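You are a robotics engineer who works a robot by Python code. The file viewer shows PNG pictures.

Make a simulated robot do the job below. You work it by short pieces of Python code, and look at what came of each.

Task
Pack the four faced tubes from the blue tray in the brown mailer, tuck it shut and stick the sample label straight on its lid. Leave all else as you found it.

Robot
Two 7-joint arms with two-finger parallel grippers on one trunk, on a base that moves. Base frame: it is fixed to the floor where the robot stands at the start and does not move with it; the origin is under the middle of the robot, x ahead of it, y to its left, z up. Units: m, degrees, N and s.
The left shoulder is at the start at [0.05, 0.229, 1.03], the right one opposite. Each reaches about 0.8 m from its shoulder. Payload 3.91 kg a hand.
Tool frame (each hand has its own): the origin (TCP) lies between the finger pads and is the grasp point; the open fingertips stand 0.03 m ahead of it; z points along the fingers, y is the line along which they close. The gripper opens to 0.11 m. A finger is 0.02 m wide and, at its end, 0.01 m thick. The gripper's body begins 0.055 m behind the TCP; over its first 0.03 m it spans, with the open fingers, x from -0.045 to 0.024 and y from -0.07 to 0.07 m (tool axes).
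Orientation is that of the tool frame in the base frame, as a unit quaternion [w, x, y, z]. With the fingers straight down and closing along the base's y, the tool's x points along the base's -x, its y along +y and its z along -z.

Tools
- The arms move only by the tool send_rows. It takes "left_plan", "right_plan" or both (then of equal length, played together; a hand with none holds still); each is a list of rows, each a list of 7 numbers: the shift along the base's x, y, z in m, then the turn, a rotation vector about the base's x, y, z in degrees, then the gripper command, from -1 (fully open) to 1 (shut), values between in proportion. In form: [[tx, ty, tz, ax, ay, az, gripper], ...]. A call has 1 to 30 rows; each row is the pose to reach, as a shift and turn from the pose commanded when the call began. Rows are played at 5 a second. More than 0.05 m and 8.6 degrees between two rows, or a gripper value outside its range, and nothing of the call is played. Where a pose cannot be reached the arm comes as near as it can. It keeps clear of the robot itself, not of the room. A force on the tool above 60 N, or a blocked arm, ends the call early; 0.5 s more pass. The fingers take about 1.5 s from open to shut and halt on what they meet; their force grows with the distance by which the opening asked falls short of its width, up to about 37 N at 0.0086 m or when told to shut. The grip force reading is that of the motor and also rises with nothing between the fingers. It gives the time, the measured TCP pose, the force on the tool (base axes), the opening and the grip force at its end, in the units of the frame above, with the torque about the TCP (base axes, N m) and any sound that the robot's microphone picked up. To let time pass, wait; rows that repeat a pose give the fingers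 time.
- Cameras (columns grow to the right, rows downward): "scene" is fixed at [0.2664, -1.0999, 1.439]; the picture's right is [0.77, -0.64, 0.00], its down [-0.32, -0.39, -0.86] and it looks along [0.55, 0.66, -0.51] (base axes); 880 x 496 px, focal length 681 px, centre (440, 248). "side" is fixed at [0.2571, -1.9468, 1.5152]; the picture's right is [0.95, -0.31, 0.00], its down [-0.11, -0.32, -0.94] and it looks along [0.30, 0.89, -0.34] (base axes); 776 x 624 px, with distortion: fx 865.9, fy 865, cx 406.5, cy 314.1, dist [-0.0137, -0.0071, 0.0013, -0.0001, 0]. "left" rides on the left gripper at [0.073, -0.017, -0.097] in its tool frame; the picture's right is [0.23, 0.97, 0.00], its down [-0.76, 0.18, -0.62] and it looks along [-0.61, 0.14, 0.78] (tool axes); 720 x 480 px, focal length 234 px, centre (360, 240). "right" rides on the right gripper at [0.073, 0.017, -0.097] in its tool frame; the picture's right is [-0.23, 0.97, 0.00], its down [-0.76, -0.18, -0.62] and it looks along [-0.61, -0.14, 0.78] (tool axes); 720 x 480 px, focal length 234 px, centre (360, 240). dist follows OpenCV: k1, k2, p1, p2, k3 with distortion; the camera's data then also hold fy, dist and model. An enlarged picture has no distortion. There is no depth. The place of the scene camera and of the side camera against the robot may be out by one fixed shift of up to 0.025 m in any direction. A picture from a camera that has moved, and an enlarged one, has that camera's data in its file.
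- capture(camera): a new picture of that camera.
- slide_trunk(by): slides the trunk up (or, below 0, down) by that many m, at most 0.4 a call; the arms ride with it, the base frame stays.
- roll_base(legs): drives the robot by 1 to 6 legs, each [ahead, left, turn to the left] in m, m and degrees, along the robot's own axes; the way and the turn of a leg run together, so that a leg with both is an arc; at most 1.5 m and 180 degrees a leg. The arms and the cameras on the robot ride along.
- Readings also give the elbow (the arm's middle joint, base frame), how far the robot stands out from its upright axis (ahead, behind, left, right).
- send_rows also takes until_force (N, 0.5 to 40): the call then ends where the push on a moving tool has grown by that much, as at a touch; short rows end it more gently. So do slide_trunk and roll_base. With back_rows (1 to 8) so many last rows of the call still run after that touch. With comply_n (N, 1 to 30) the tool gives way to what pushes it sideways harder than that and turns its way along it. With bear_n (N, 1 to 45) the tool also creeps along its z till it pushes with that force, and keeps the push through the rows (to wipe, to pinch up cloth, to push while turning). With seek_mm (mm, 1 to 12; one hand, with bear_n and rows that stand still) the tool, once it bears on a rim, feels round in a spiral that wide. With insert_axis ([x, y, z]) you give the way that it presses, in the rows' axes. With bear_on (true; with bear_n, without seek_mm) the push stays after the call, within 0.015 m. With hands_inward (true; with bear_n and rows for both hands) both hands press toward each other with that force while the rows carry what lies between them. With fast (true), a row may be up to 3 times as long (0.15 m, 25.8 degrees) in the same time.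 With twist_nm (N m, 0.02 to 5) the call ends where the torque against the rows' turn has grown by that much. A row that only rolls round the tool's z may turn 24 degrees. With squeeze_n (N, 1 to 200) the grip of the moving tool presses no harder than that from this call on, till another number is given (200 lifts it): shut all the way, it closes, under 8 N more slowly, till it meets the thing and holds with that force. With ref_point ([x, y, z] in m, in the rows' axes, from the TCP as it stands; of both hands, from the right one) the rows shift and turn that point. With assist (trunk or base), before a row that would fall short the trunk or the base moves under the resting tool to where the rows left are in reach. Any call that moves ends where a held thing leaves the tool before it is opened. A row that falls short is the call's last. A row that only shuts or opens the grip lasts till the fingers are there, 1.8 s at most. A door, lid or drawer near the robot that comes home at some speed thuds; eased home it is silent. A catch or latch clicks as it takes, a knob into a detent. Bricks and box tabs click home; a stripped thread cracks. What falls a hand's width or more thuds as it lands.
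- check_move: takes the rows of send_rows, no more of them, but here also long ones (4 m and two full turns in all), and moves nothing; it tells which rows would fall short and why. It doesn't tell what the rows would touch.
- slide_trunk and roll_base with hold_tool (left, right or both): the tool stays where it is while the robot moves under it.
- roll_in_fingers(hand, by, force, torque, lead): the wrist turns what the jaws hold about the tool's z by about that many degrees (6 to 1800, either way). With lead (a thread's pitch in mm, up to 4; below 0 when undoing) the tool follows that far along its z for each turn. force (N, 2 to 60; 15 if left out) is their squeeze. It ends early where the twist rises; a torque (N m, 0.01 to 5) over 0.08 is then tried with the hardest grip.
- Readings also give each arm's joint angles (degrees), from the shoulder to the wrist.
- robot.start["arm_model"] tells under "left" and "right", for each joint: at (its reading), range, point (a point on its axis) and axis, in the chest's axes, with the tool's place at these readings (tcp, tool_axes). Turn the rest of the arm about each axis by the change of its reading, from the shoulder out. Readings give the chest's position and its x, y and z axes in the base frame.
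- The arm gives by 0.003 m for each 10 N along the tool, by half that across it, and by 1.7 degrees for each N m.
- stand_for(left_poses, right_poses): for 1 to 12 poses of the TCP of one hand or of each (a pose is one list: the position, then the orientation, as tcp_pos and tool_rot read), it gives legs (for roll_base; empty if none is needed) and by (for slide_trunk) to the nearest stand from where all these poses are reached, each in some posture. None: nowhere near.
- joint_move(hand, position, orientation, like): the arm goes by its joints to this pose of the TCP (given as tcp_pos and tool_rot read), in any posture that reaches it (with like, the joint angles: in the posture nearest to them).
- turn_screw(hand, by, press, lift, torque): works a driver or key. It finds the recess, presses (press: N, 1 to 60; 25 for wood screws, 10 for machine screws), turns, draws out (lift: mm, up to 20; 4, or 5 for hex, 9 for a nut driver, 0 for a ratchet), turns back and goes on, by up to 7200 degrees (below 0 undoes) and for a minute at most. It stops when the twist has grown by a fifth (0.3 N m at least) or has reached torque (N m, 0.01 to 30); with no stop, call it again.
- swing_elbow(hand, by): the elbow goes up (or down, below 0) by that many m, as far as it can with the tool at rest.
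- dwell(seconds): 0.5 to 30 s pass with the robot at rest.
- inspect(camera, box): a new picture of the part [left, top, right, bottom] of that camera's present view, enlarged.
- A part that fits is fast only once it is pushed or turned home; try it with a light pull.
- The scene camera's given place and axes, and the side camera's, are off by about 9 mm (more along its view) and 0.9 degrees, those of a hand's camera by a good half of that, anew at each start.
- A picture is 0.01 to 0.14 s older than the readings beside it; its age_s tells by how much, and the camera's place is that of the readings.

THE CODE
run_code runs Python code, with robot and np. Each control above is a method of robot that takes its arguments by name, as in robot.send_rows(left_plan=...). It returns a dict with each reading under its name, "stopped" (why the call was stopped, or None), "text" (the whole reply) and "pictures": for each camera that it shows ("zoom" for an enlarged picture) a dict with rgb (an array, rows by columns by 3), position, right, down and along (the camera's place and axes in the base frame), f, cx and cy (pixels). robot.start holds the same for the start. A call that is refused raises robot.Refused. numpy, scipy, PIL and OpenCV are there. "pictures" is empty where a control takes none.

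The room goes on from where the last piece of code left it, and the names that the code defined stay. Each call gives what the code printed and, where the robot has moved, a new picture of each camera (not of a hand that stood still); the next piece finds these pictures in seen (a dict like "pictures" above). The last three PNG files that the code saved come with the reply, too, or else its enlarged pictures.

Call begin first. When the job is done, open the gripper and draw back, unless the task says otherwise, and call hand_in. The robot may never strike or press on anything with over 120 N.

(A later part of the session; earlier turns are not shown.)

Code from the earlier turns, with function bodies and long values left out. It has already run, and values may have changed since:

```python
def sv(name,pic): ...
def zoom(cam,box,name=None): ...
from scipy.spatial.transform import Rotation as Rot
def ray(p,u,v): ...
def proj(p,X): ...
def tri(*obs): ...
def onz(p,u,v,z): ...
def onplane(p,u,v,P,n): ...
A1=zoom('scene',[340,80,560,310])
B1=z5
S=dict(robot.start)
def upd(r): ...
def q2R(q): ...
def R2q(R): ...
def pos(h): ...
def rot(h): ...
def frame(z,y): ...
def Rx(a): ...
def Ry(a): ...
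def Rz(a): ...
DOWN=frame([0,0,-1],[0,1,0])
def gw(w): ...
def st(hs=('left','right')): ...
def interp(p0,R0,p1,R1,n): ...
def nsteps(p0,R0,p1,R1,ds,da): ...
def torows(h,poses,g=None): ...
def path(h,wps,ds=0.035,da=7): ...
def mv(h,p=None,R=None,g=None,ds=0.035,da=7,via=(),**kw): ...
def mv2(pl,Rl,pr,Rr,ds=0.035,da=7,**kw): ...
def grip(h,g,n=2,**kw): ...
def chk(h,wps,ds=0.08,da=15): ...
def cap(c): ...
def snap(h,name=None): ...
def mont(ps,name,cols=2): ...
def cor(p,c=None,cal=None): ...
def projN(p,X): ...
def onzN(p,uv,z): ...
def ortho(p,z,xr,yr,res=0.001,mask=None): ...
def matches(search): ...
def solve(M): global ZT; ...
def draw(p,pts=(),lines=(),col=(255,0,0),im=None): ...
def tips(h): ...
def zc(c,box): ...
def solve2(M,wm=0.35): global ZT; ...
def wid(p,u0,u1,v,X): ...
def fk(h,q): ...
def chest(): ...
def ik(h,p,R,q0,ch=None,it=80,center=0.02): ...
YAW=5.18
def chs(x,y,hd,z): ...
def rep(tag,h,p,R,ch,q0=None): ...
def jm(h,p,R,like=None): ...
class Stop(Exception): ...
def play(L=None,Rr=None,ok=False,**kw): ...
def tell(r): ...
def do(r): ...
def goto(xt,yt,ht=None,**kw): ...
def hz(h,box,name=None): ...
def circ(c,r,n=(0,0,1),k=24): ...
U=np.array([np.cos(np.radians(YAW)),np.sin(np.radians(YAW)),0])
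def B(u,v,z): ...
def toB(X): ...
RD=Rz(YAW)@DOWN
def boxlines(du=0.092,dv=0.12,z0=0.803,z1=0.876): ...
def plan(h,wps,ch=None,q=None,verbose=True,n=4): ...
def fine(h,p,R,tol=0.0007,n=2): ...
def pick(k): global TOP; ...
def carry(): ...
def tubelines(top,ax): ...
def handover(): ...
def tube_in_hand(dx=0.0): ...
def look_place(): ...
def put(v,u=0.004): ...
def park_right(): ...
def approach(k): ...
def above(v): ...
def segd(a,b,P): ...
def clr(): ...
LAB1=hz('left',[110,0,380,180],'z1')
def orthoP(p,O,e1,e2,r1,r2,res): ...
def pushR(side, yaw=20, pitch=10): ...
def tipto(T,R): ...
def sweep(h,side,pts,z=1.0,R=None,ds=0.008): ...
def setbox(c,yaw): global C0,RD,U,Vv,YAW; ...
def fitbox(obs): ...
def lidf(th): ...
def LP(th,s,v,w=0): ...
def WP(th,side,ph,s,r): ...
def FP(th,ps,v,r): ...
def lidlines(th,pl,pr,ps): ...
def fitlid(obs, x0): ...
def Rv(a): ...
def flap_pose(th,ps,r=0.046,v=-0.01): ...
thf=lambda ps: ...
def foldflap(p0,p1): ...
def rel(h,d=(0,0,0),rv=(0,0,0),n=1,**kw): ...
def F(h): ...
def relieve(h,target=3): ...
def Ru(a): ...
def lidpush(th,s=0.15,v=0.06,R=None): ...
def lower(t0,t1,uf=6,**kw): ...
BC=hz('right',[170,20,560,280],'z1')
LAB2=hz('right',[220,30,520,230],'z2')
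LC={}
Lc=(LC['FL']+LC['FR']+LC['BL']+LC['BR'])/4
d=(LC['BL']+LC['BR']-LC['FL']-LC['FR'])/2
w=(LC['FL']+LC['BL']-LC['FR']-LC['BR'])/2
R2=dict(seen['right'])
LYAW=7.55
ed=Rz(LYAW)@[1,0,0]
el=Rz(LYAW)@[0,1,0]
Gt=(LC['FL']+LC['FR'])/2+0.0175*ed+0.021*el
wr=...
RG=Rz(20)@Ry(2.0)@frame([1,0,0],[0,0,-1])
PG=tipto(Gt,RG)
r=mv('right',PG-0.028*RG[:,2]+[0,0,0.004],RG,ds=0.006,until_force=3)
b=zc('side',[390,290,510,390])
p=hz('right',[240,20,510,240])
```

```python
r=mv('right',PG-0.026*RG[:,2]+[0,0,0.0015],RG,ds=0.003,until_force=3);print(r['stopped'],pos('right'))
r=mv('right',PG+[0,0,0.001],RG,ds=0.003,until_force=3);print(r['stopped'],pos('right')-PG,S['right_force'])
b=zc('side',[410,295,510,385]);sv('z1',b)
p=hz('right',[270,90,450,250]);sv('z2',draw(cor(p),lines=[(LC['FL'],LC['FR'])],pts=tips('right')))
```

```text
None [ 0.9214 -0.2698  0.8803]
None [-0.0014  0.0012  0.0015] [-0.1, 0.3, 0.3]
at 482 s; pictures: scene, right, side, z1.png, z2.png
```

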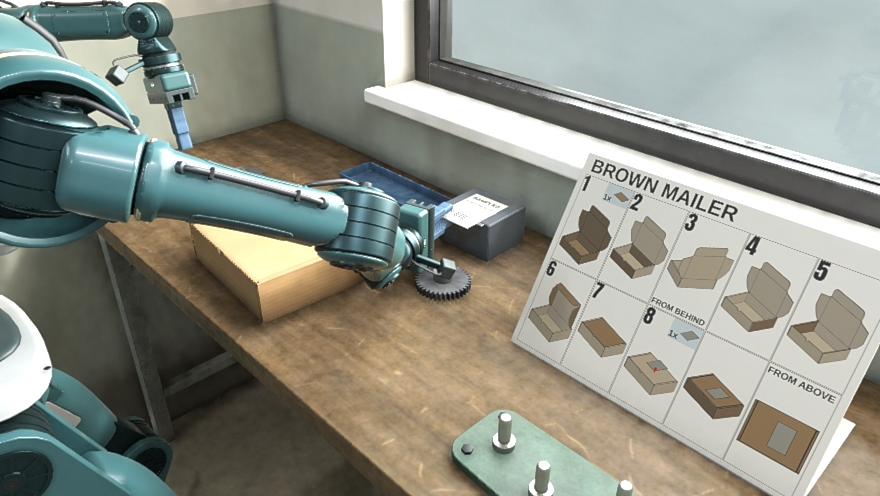

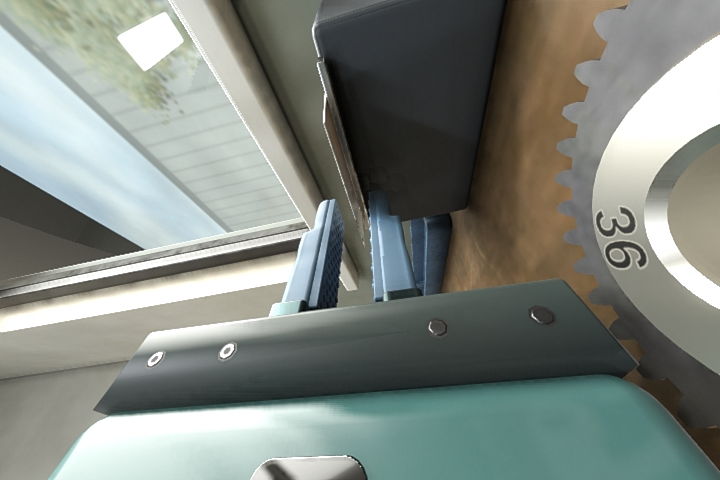

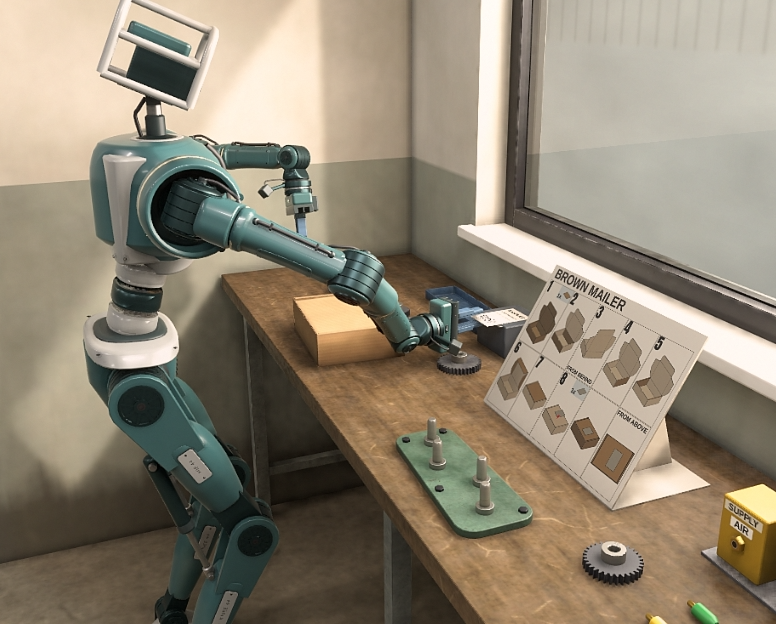

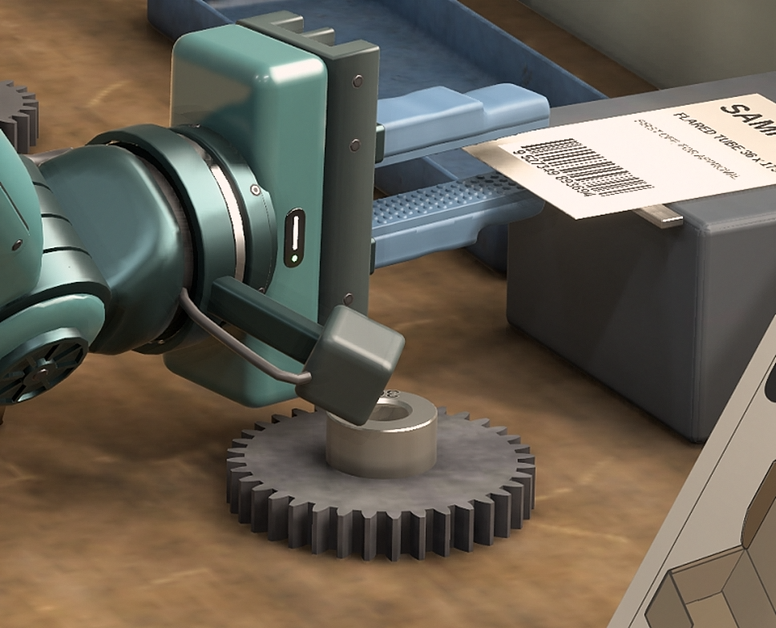

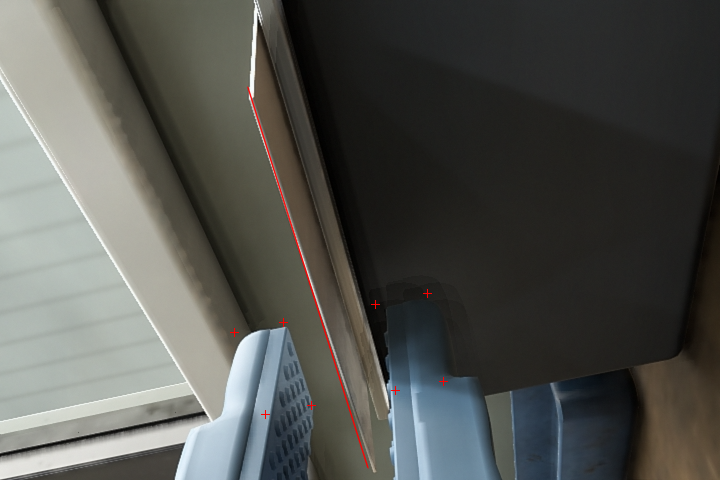

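```python
rel('right',0.0015*RG[:,2]+[0,0,-0.0004],n=2,until_force=3)
grip('right',1.0,n=4,squeeze_n=30)
st(['right'])
GP,GR=pos('right'),rot('right')
LIN={k:GR.T@(LC[k]-GP) for k in('FL','FR','BL','BR')}
b=zc('side',[410,295,530,385]);sv('z1',b)
for k in range(4):
    r=rel('right',(0,0,0.002),n=2,until_force=8);print(S['right_force'],S['right_wrist_torque'],r['stopped'])
    if r['stopped']: break
b=zc('side',[410,295,530,385]);sv('z2',b)
```

```text
right p [ 0.9444 -0.2596  0.8772] z [ 0.94   0.339 -0.03 ] y [-0.03  -0.005 -1.   ] F [0.2, 0.0, 1.6] T [0.04, -0.07, -0.01] w 0.0 gf 16.8 
   q [66.5, 28.8, -113.8, 71.4, -50.6, -50.1, 52.9] el [0.6215, -0.5053, 1.0702]
t 484.4 stopped None base [0.2875, -0.1736, 5.4] chest [0.2864, -0.173, 1.1938]
[-1.3, 0.5, 0.9] [-0.01, 0.01, 0.01] None
[-0.1, 0.3, 0.2] [-0.03, -0.02, 0.02] None
[-0.2, 0.6, 0.0] [-0.04, -0.01, 0.02] None
[0.0, -0.5, 0.2] [-0.01, -0.01, 0.01] None
at 487 s; pictures: scene, right, side, z1.png, z2.png
```

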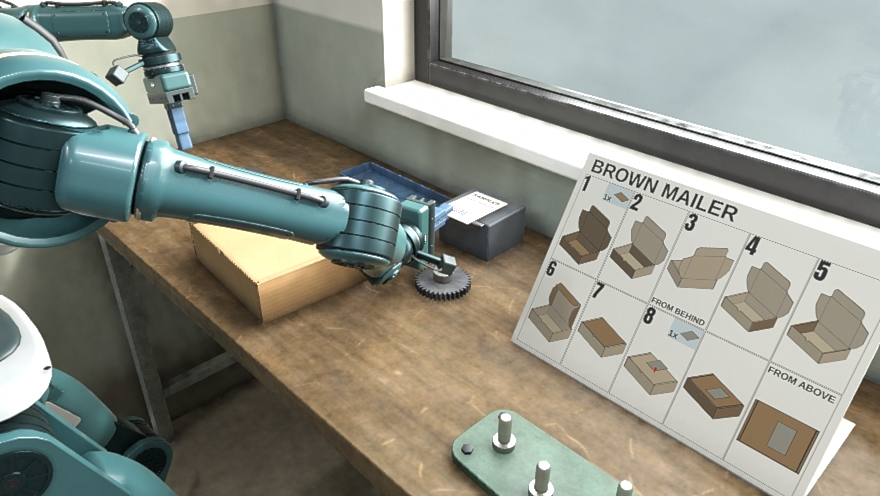

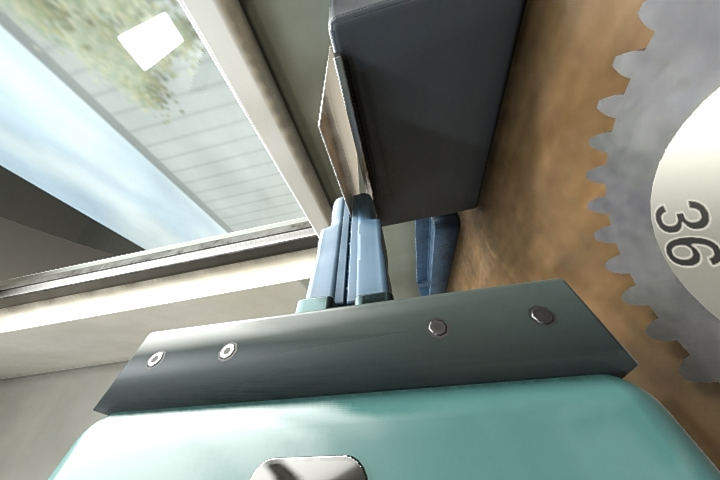

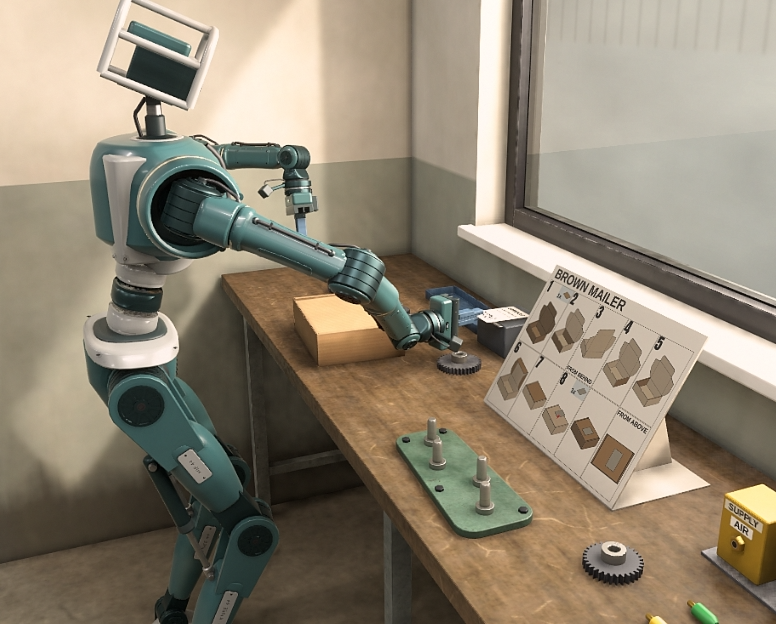

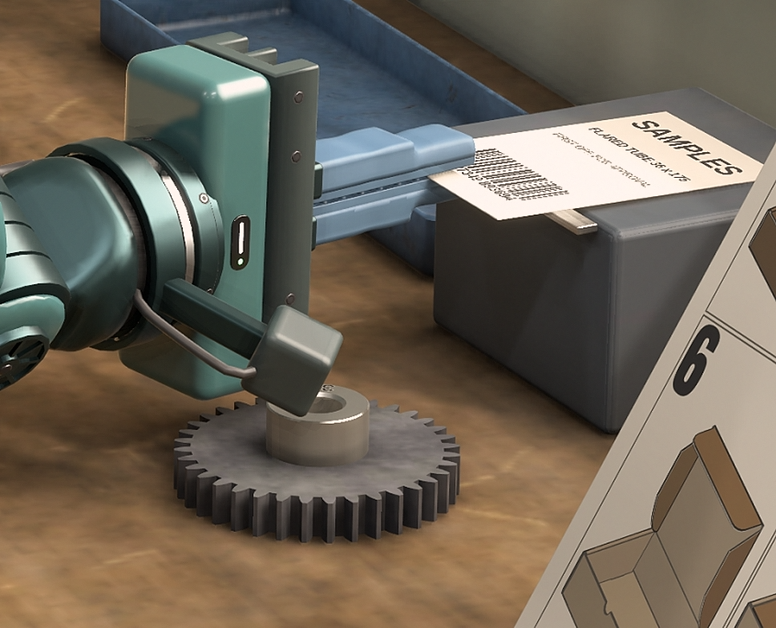

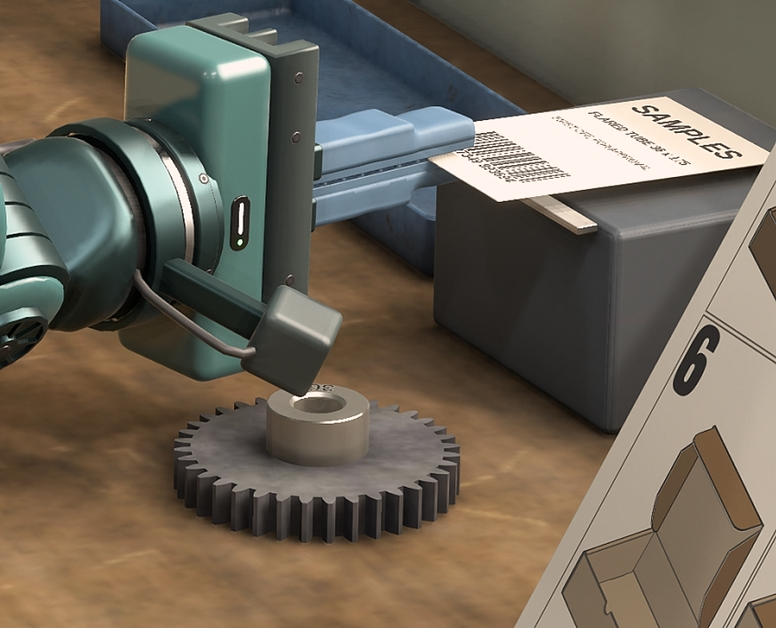

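```python
mv('right',pos('right')+[-0.03,-0.005,0.11],None,via=[(pos('right')+[-0.005,0,0.04],None)],ds=0.015)
do(robot.roll_base(legs=[[-0.125,0,0]]))
# label frame in the tool frame
for k in LIN: LIN[k][1]=0.0
def labframe(L):
    c=sum(L.values())/4;d=L['BL']+L['BR']-L['FL']-L['FR'];w=L['FL']+L['BL']-L['FR']-L['BR']
    d/=np.linalg.norm(d);w/=np.linalg.norm(w);n=np.cross(d,w);n/=np.linalg.norm(n)
    d2=d+np.cross(w,n);d2/=np.linalg.norm(d2)
    return c,np.column_stack([d2,np.cross(n,d2),n])
LLEN=0.1137
def labpose(far,al):
    c,Rl=labframe(LIN);Rw=Rv(al)@Rz(YAW);R=Rw@Rl.T
    return far-R@(c+Rl[:,0]*LLEN/2),R
def labnow(): return {k:pos('right')+rot('right')@x for k,x in LIN.items()}
def lablines(L): return [(L['FL'],L['FR']),(L['FR'],L['BR']),(L['BR'],L['BL']),(L['BL'],L['FL'])]
wr=[labpose(B(0.057,-0.02,0.93),8)]
plan('right',wr+[labpose(B(0.057,-0.02,0.876),8)])
RLP=Rv(-12)@RD
plan('left',[(B(0.03,0.0,1.03),RD),(B(0.05,-0.02,0.905),RLP)])
mv('right',*wr[0],via=[labpose(B(0.08,-0.08,0.98),4)],ds=0.02)
mv('left',B(-0.02,0.03,1.06),Rz(-10)@RD,g=-1)
do(robot.dwell(seconds=0.5))
st()
LZ=hz('left',[90,0,450,240]);sv('z1',draw(cor(LZ),lines=lablines(labnow())+boxlines(0.0975,0.13)[1::3]))
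b=zc('side',[260,250,420,375]);sv('z2',draw(cor(b),lines=lablines(labnow())))
```

```text
right [ 0.63  -0.122  0.947] err 0.0000 m 27 [  59.   17. -103.  107.  -28.  -88.   11.] el [ 0.496 -0.454  1.036] wr [ 0.447 -0.164  0.973]
right [ 0.63  -0.122  0.893] err 0.0000 m 33 [ 48.  16. -99.  99. -37. -82.  12.] el [ 0.462 -0.456  0.991] wr [ 0.447 -0.164  0.919]
left [ 0.727 -0.117  1.03 ] err 0.0000 m 23 [ 92.   4. -89.  54.  91. -92.  46.] el [0.5   0.08  1.207] wr [ 0.727 -0.117  1.22 ]
left [ 0.747 -0.137  0.905] err 0.0000 m 26 [ 81.   3. -96.  56.  77. -72.  52.] el [0.497 0.07  1.145] wr [ 0.707 -0.138  1.091]
left p [ 0.6763 -0.0867  1.0606] z [ 0.002 -0.004 -1.   ] y [ 0.163  0.987 -0.004] F [-0.4, -0.6, 0.1] T [0.02, 0.02, 0.03] w 0.1101 gf 0.1 
   q [91.1, 16.5, -81.5, 76.1, 89.0, -98.6, 45.0] el [0.4862, 0.1442, 1.206]
right p [ 0.6308 -0.1224  0.9467] z [ 0.966  0.22  -0.138] y [-0.141 -0.003 -0.99 ] F [-0.6, -0.5, 0.5] T [-0.02, -0.01, 0.03] w 0.0 gf 16.1 
   q [66.2, 14.4, -110.5, 107.2, -22.5, -91.5, 18.3] el [0.5141, -0.4417, 1.0647]
t 496.4 stopped None base [0.1641, -0.1846, 5.2] chest [0.1618, -0.1849, 1.1952]
at 496 s; pictures: scene, right, left, side, z1.png, z2.png
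```

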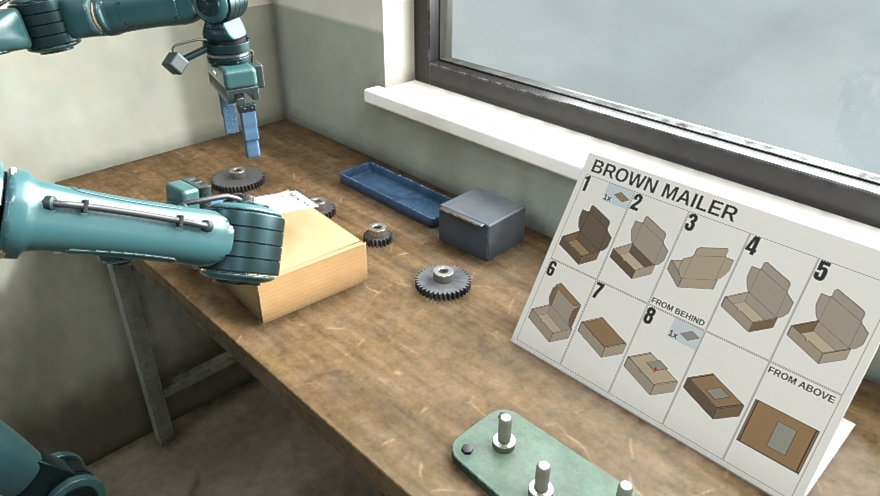

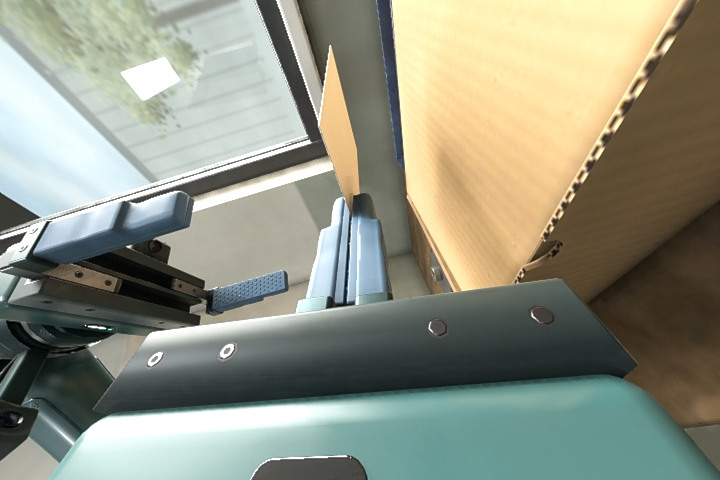

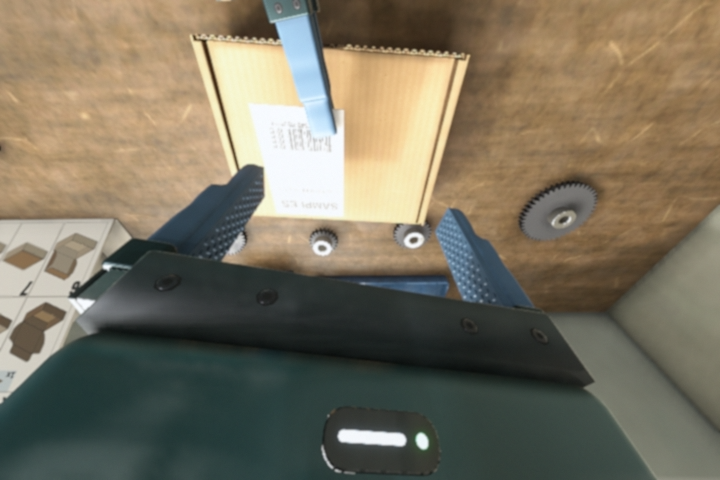

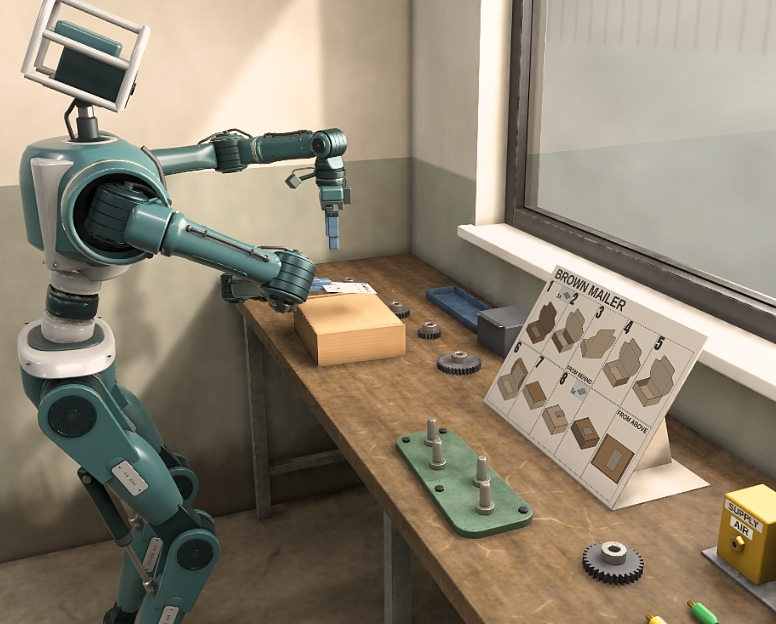

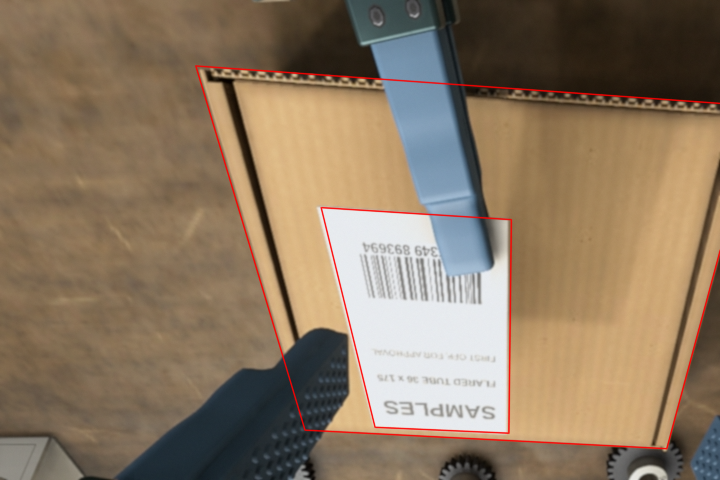

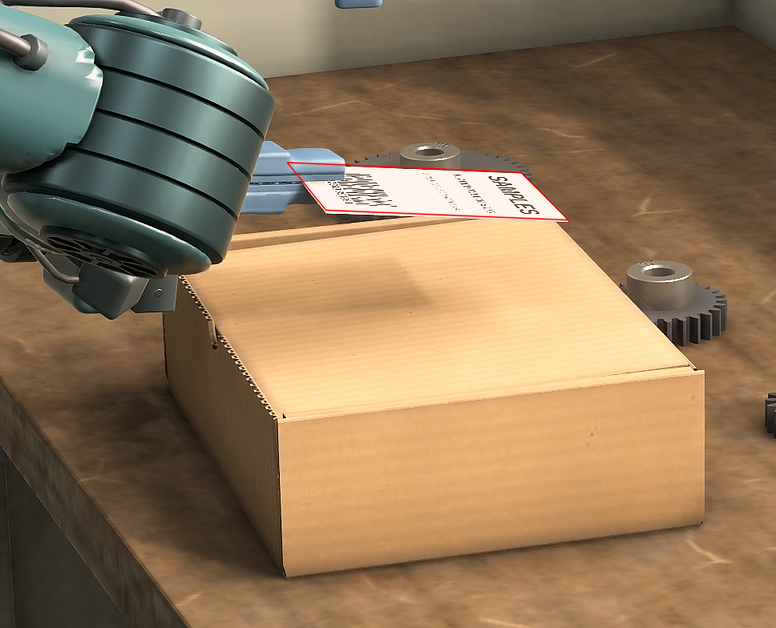

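```python
r=mv('right',*labpose(B(0.057,-0.02,0.885),8),ds=0.006,until_force=3);print(r['stopped'])
fine('right',*labpose(B(0.057,-0.02,0.884),8))
mv('left',B(-0.02,0.0,1.05),Rz(-5)@RD)
do(robot.dwell(seconds=0.5))
LZ=hz('left',[170,10,530,250]);sv('z1',LZ)
L=labnow();print({k:toB(v) for k,v in L.items()})
sv('z2',draw(cor(LZ),lines=lablines(L)+boxlines(0.0975,0.13)[1::3]))
b=zc('side',[280,270,420,375]);sv('z3',draw(cor(b),lines=lablines(labnow())))
```

```text
None
{'FL': array([-0.0555,  0.0188,  0.8999]), 'FR': array([-0.0553, -0.0571,  0.8999]), 'BL': array([0.0567, 0.0186, 0.8841]), 'BR': array([ 0.0576, -0.0583,  0.884 ])}
at 501 s; pictures: scene, right, left, side, z1.png, z2.png, z3.png
```

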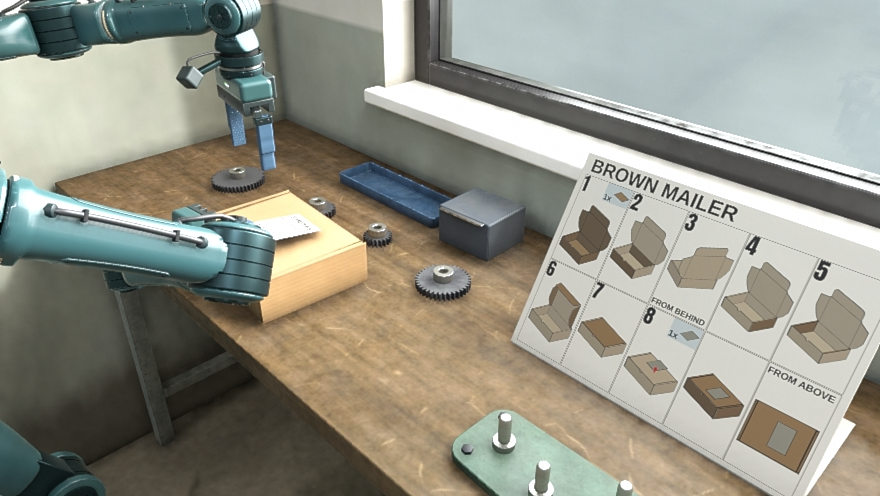

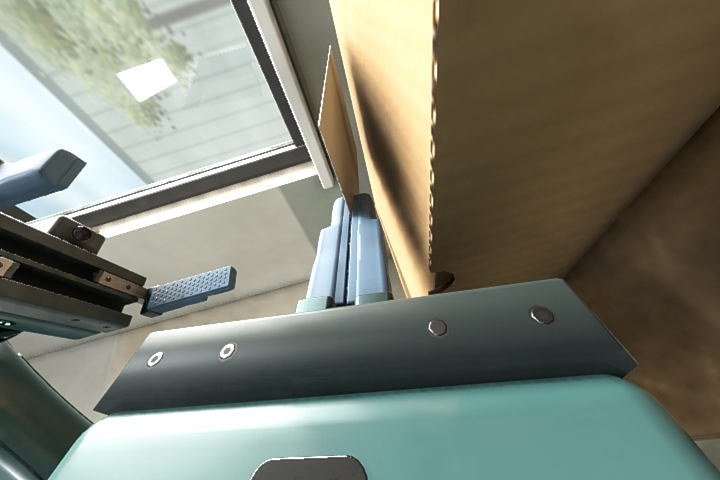

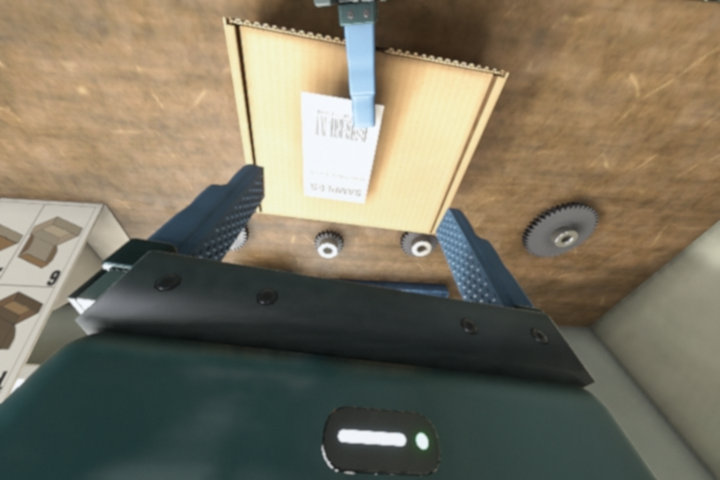

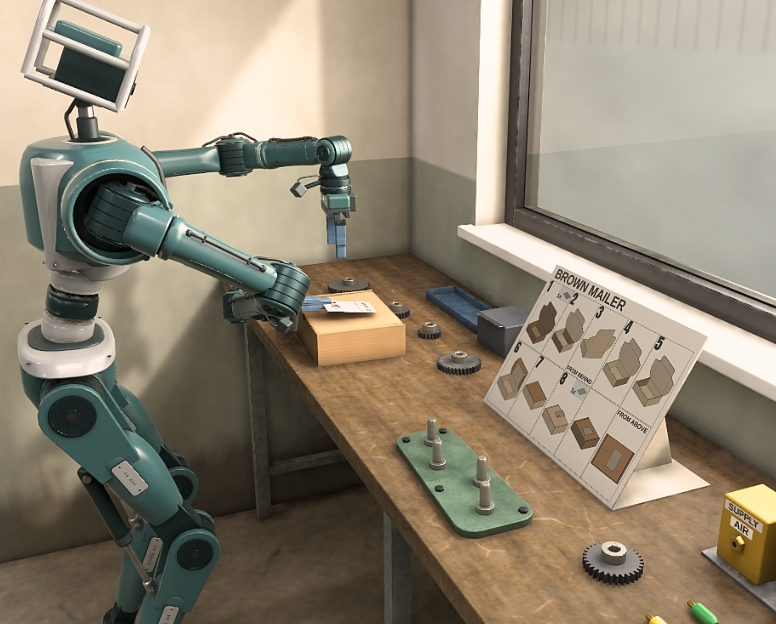

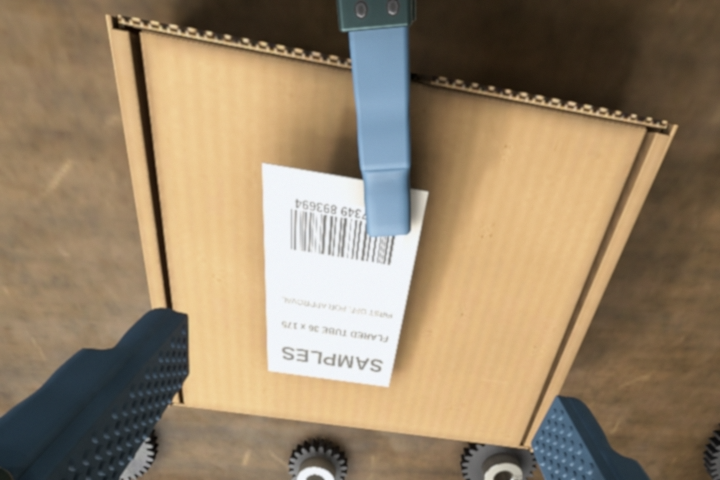

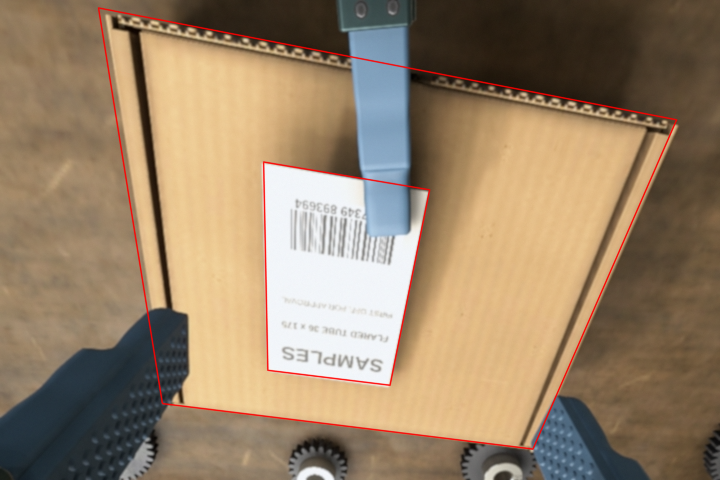

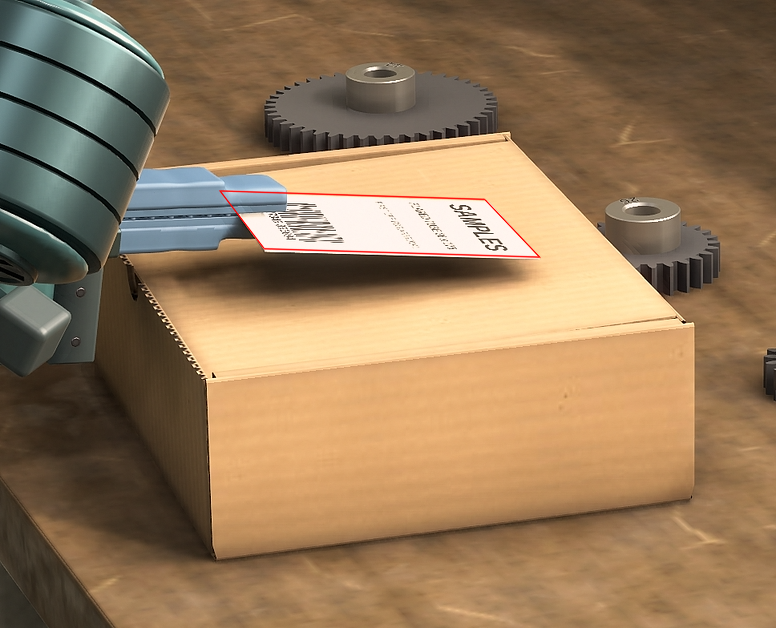

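```python
c=cor(LZ)
bx={k:toB(onz(c,*uv,z)) for k,(uv,z) in {'FR':((106,15),0.8755),'FL':((679,125),0.8755),'BL':((532,448),0.877),'BRin':((183,405),0.877),'Rmid':((150,308),0.876)}.items()}
print(bx)
ang=lambda a,b:np.degrees(np.arctan2((b-a)[1],(b-a)[0]))
print('box front',ang(bx['FR'],bx['FL'])-90,'left',ang(bx['FL'],bx['BL']),'right',ang(bx['FR'],bx['Rmid']),'back',ang(bx['BRin'],bx['BL'])-90)
n=np.cross(L['BL']-L['FL'],L['FL']-L['FR'])
lb={k:toB(onplane(c,*uv,L['FL'],n)) for k,uv in {'FR':(261.5,163.5),'FL':(429,191),'BL':(389,387),'BR':(268,371)}.items()}
print(lb,sum(lb.values())/4)
print('lab front',ang(lb['FR'],lb['FL'])-90,'left',ang(lb['FL'],lb['BL']),'right',ang(lb['FR'],lb['BR']),'back',ang(lb['BR'],lb['BL'])-90)
```

```text
{'FR': array([-0.0957, -0.1276,  0.8755]), 'FL': array([-0.0958,  0.1324,  0.8755]), 'BL': array([0.096 , 0.1285, 0.877 ]), 'BRin': array([ 0.0959, -0.116 ,  0.877 ]), 'Rmid': array([ 0.0312, -0.1283,  0.876 ])}
box front 0.021368611133254944 left -1.1766929805646082 right -0.31442855349897236 back -0.02564397200630708
{'FR': array([-0.0546, -0.0581,  0.8998]), 'FL': array([-0.0549,  0.0186,  0.8998]), 'BL': array([0.0582, 0.0182, 0.8839]), 'BR': array([ 0.0581, -0.0581,  0.884 ])} [ 0.0017 -0.0199  0.8919]
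lab front 0.2941373337617108 left -0.23361436622104706 right -0.03477294985976978 back -0.10531726018092513
at 501 s; pictures: none, as the robot has not moved
```

```python
mv('left',tipto(B(0.058,-0.0185,0.93),RLP),RLP,g=gw(0.04),ds=0.02)
tp,tR=labpose(B(0.056,-0.0185,0.880),8)
fine('right',tp,tR)
tp,tR=labpose(B(0.056,-0.0185,0.8765),8)
r=mv('right',tp,tR,ds=0.001,until_force=2);print(r['stopped'],S['right_force'],S['right_wrist_torque'])
L=labnow();print({k:toB(v) for k,v in L.items()})
p=hz('right',[290,20,440,230],'z1')
b=zc('side',[300,280,400,340]);sv('z2',b)
st()
```

```text
None [-0.3, -0.1, 0.4] [-0.02, -0.03, 0.0]
{'FL': array([-0.0561,  0.0193,  0.8927]), 'FR': array([-0.0561, -0.0566,  0.8921]), 'BL': array([0.0562, 0.019 , 0.8775]), 'BR': array([ 0.0568, -0.0579,  0.8768])}
left p [ 0.7469 -0.135   0.9602] z [ 0.207  0.007 -0.978] y [-0.013  1.     0.005] F [1.3, 0.1, -0.5] T [0.01, 0.03, -0.03] w 0.0398 gf 0.0 
   q [83.0, 4.1, -88.0, 58.9, 73.9, -80.3, 51.3] el [0.4976, 0.0809, 1.1617]
right p [ 0.6297 -0.1214  0.894 ] z [ 0.967  0.221 -0.13 ] y [-0.134  0.006 -0.991] F [-0.3, -0.1, 0.4] T [-0.02, -0.03, 0.0] w 0.0 gf 16.8 
   q [60.1, 12.7, -113.3, 98.5, -28.6, -88.6, 23.5] el [0.4978, -0.4338, 1.0386]
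t 505.7 stopped None base [0.1641, -0.1846, 5.2] chest [0.1624, -0.1842, 1.199]
at 506 s; pictures: scene, right, left, side, z1.png, z2.png
```

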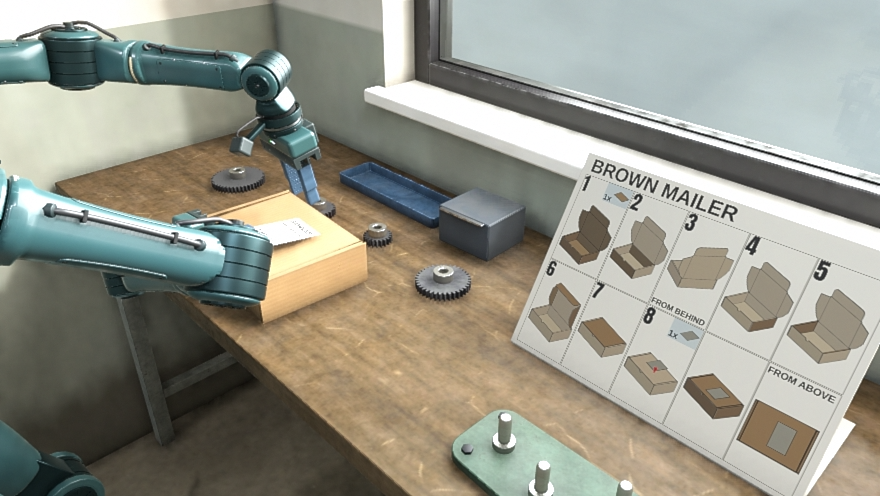

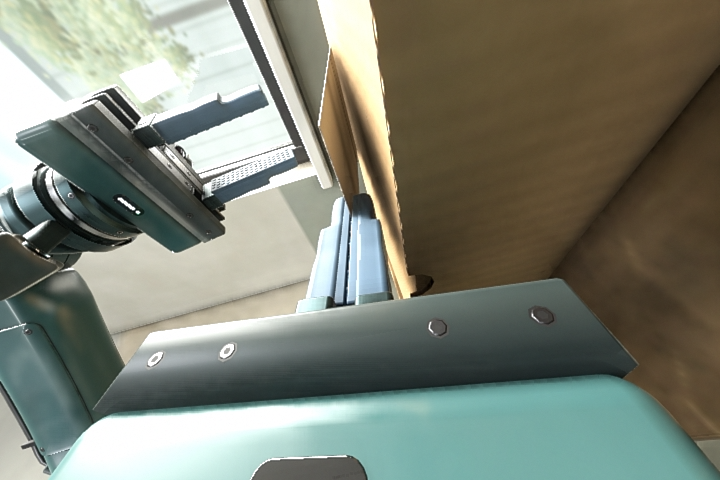

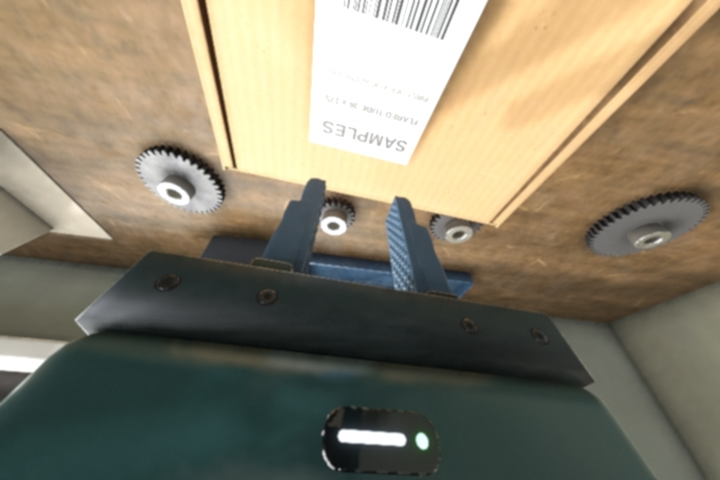

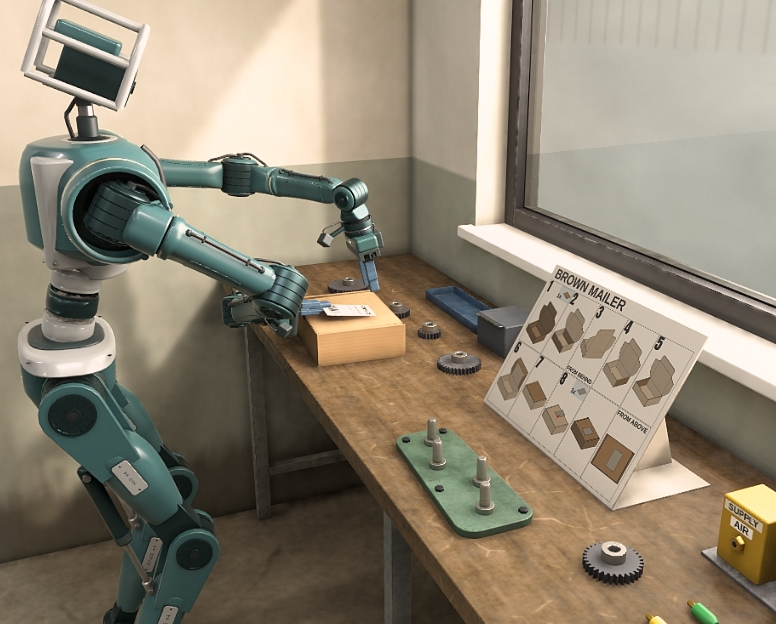

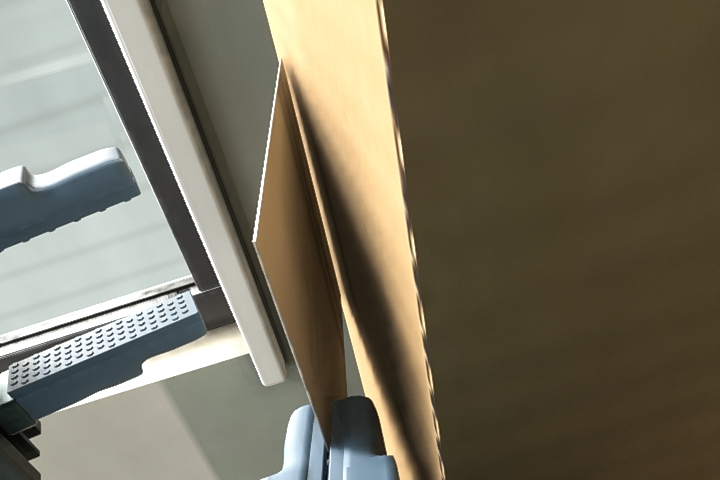

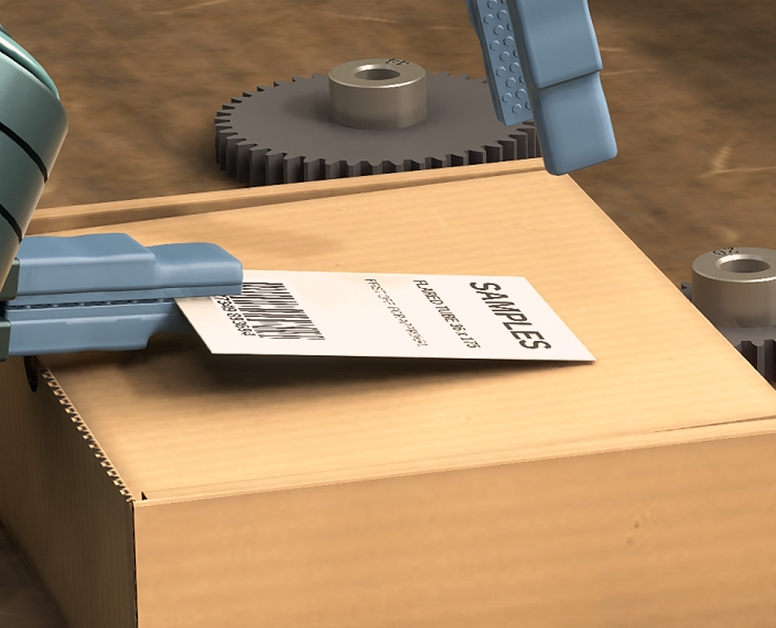

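```python
mv('left',tipto(B(0.055,-0.019,0.889),RLP),RLP,ds=0.01);fine('left',tipto(B(0.055,-0.019,0.888),RLP),RLP)
r=rel('left',(0,0,-0.013),n=13,until_force=3)
do(robot.dwell(seconds=0.5))
print(toB(pos('left')+0.03*rot('left')[:,2]),S['left_force'],S['right_force'])
p=hz('right',[290,20,440,230],'z1')
b=zc('side',[300,280,400,340]);sv('z2',b)
```

```text
>> stopped in row 10 (left hand): the force on the tool changed by as much as was asked; the commanded pose now lies on the row's line, as far along as the tool got
[ 0.0544 -0.0192  0.8803] [-0.2, 1.1, 1.0] [-0.6, -0.5, -0.6]
at 511 s; pictures: scene, left, side, z1.png, z2.png
```

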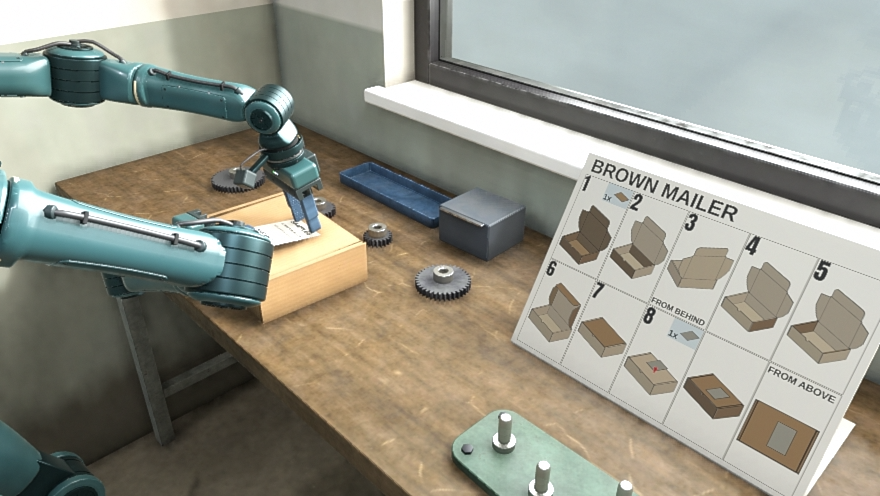

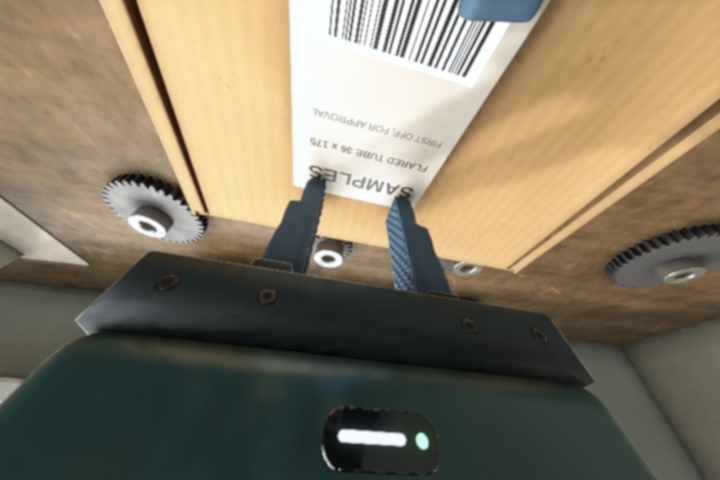

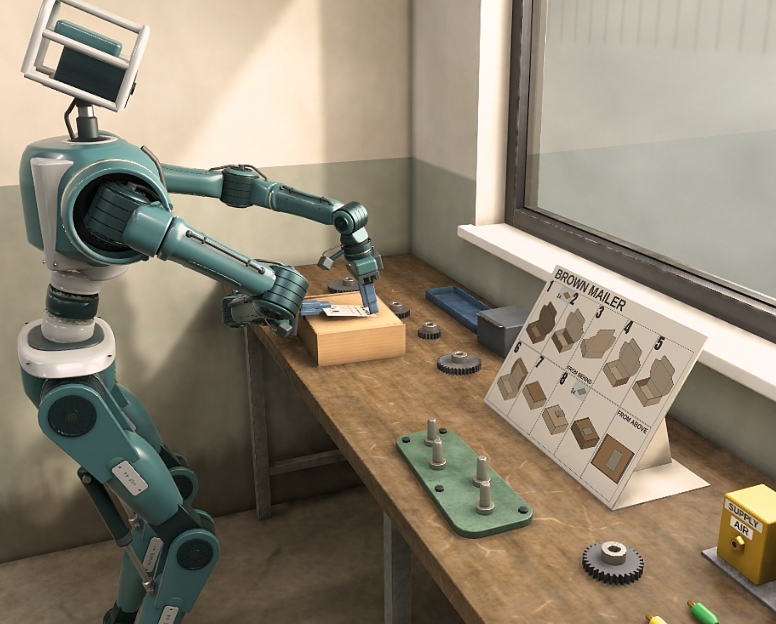

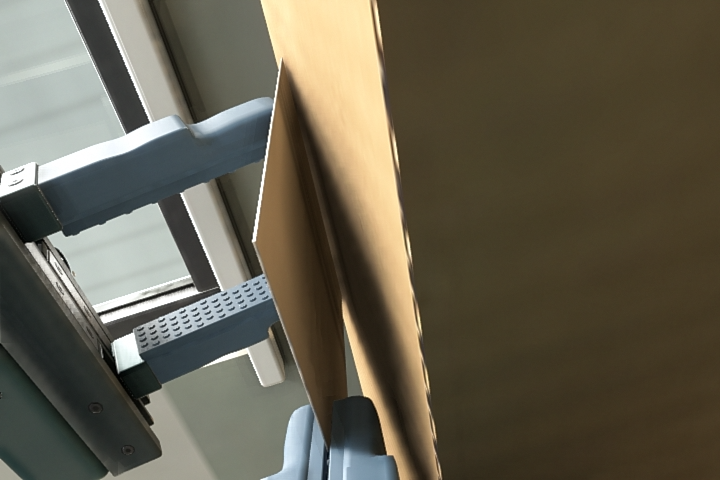

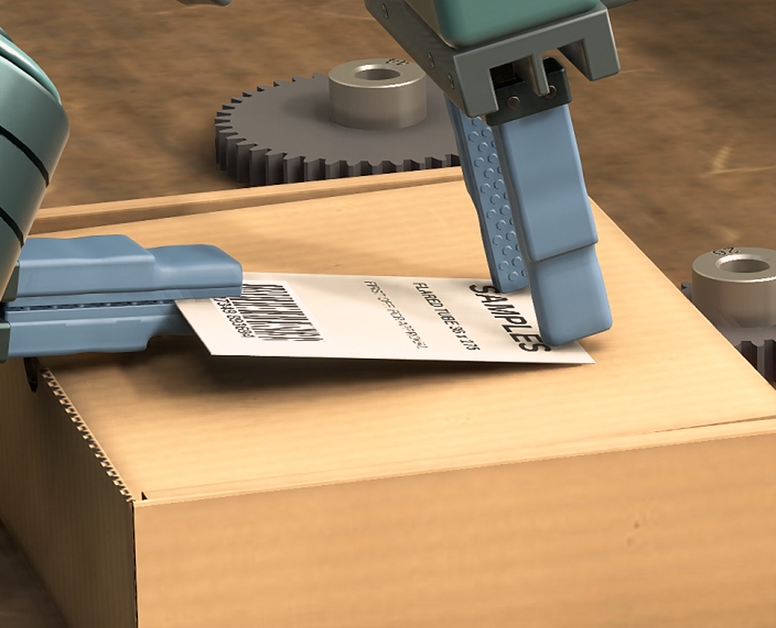

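```python
for _ in range(3):
    rel('left',(0,0,-0.0005),n=1);do(robot.dwell(seconds=0.5));print(S['left_force'])
    if F('left')[2]>2.5: break
grip('right',gw(0.006),n=4)
print(S['right_width'],S['right_force'],S['left_force'])
b=zc('side',[300,280,400,340]);sv('z3',b)
d=-0.024*(Rv(6)@U)
rel('right',d,n=16)
do(robot.dwell(seconds=0.5))
print(S['right_force'],S['left_force'])
p=hz('right',[290,20,440,230],'z1')
b=zc('side',[300,280,400,340]);sv('z2',b)
```

```text
[-0.9, 0.5, 0.3]
[-0.1, 0.2, 0.3]
[2.2, -1.2, 2.2]
0.006 [-0.2, 0.9, -0.2] [1.3, -1.1, 1.3]
[-0.1, 0.3, 0.6] [0.2, -0.6, 0.1]
at 519 s; pictures: scene, right, side, z3.png, z1.png, z2.png
```

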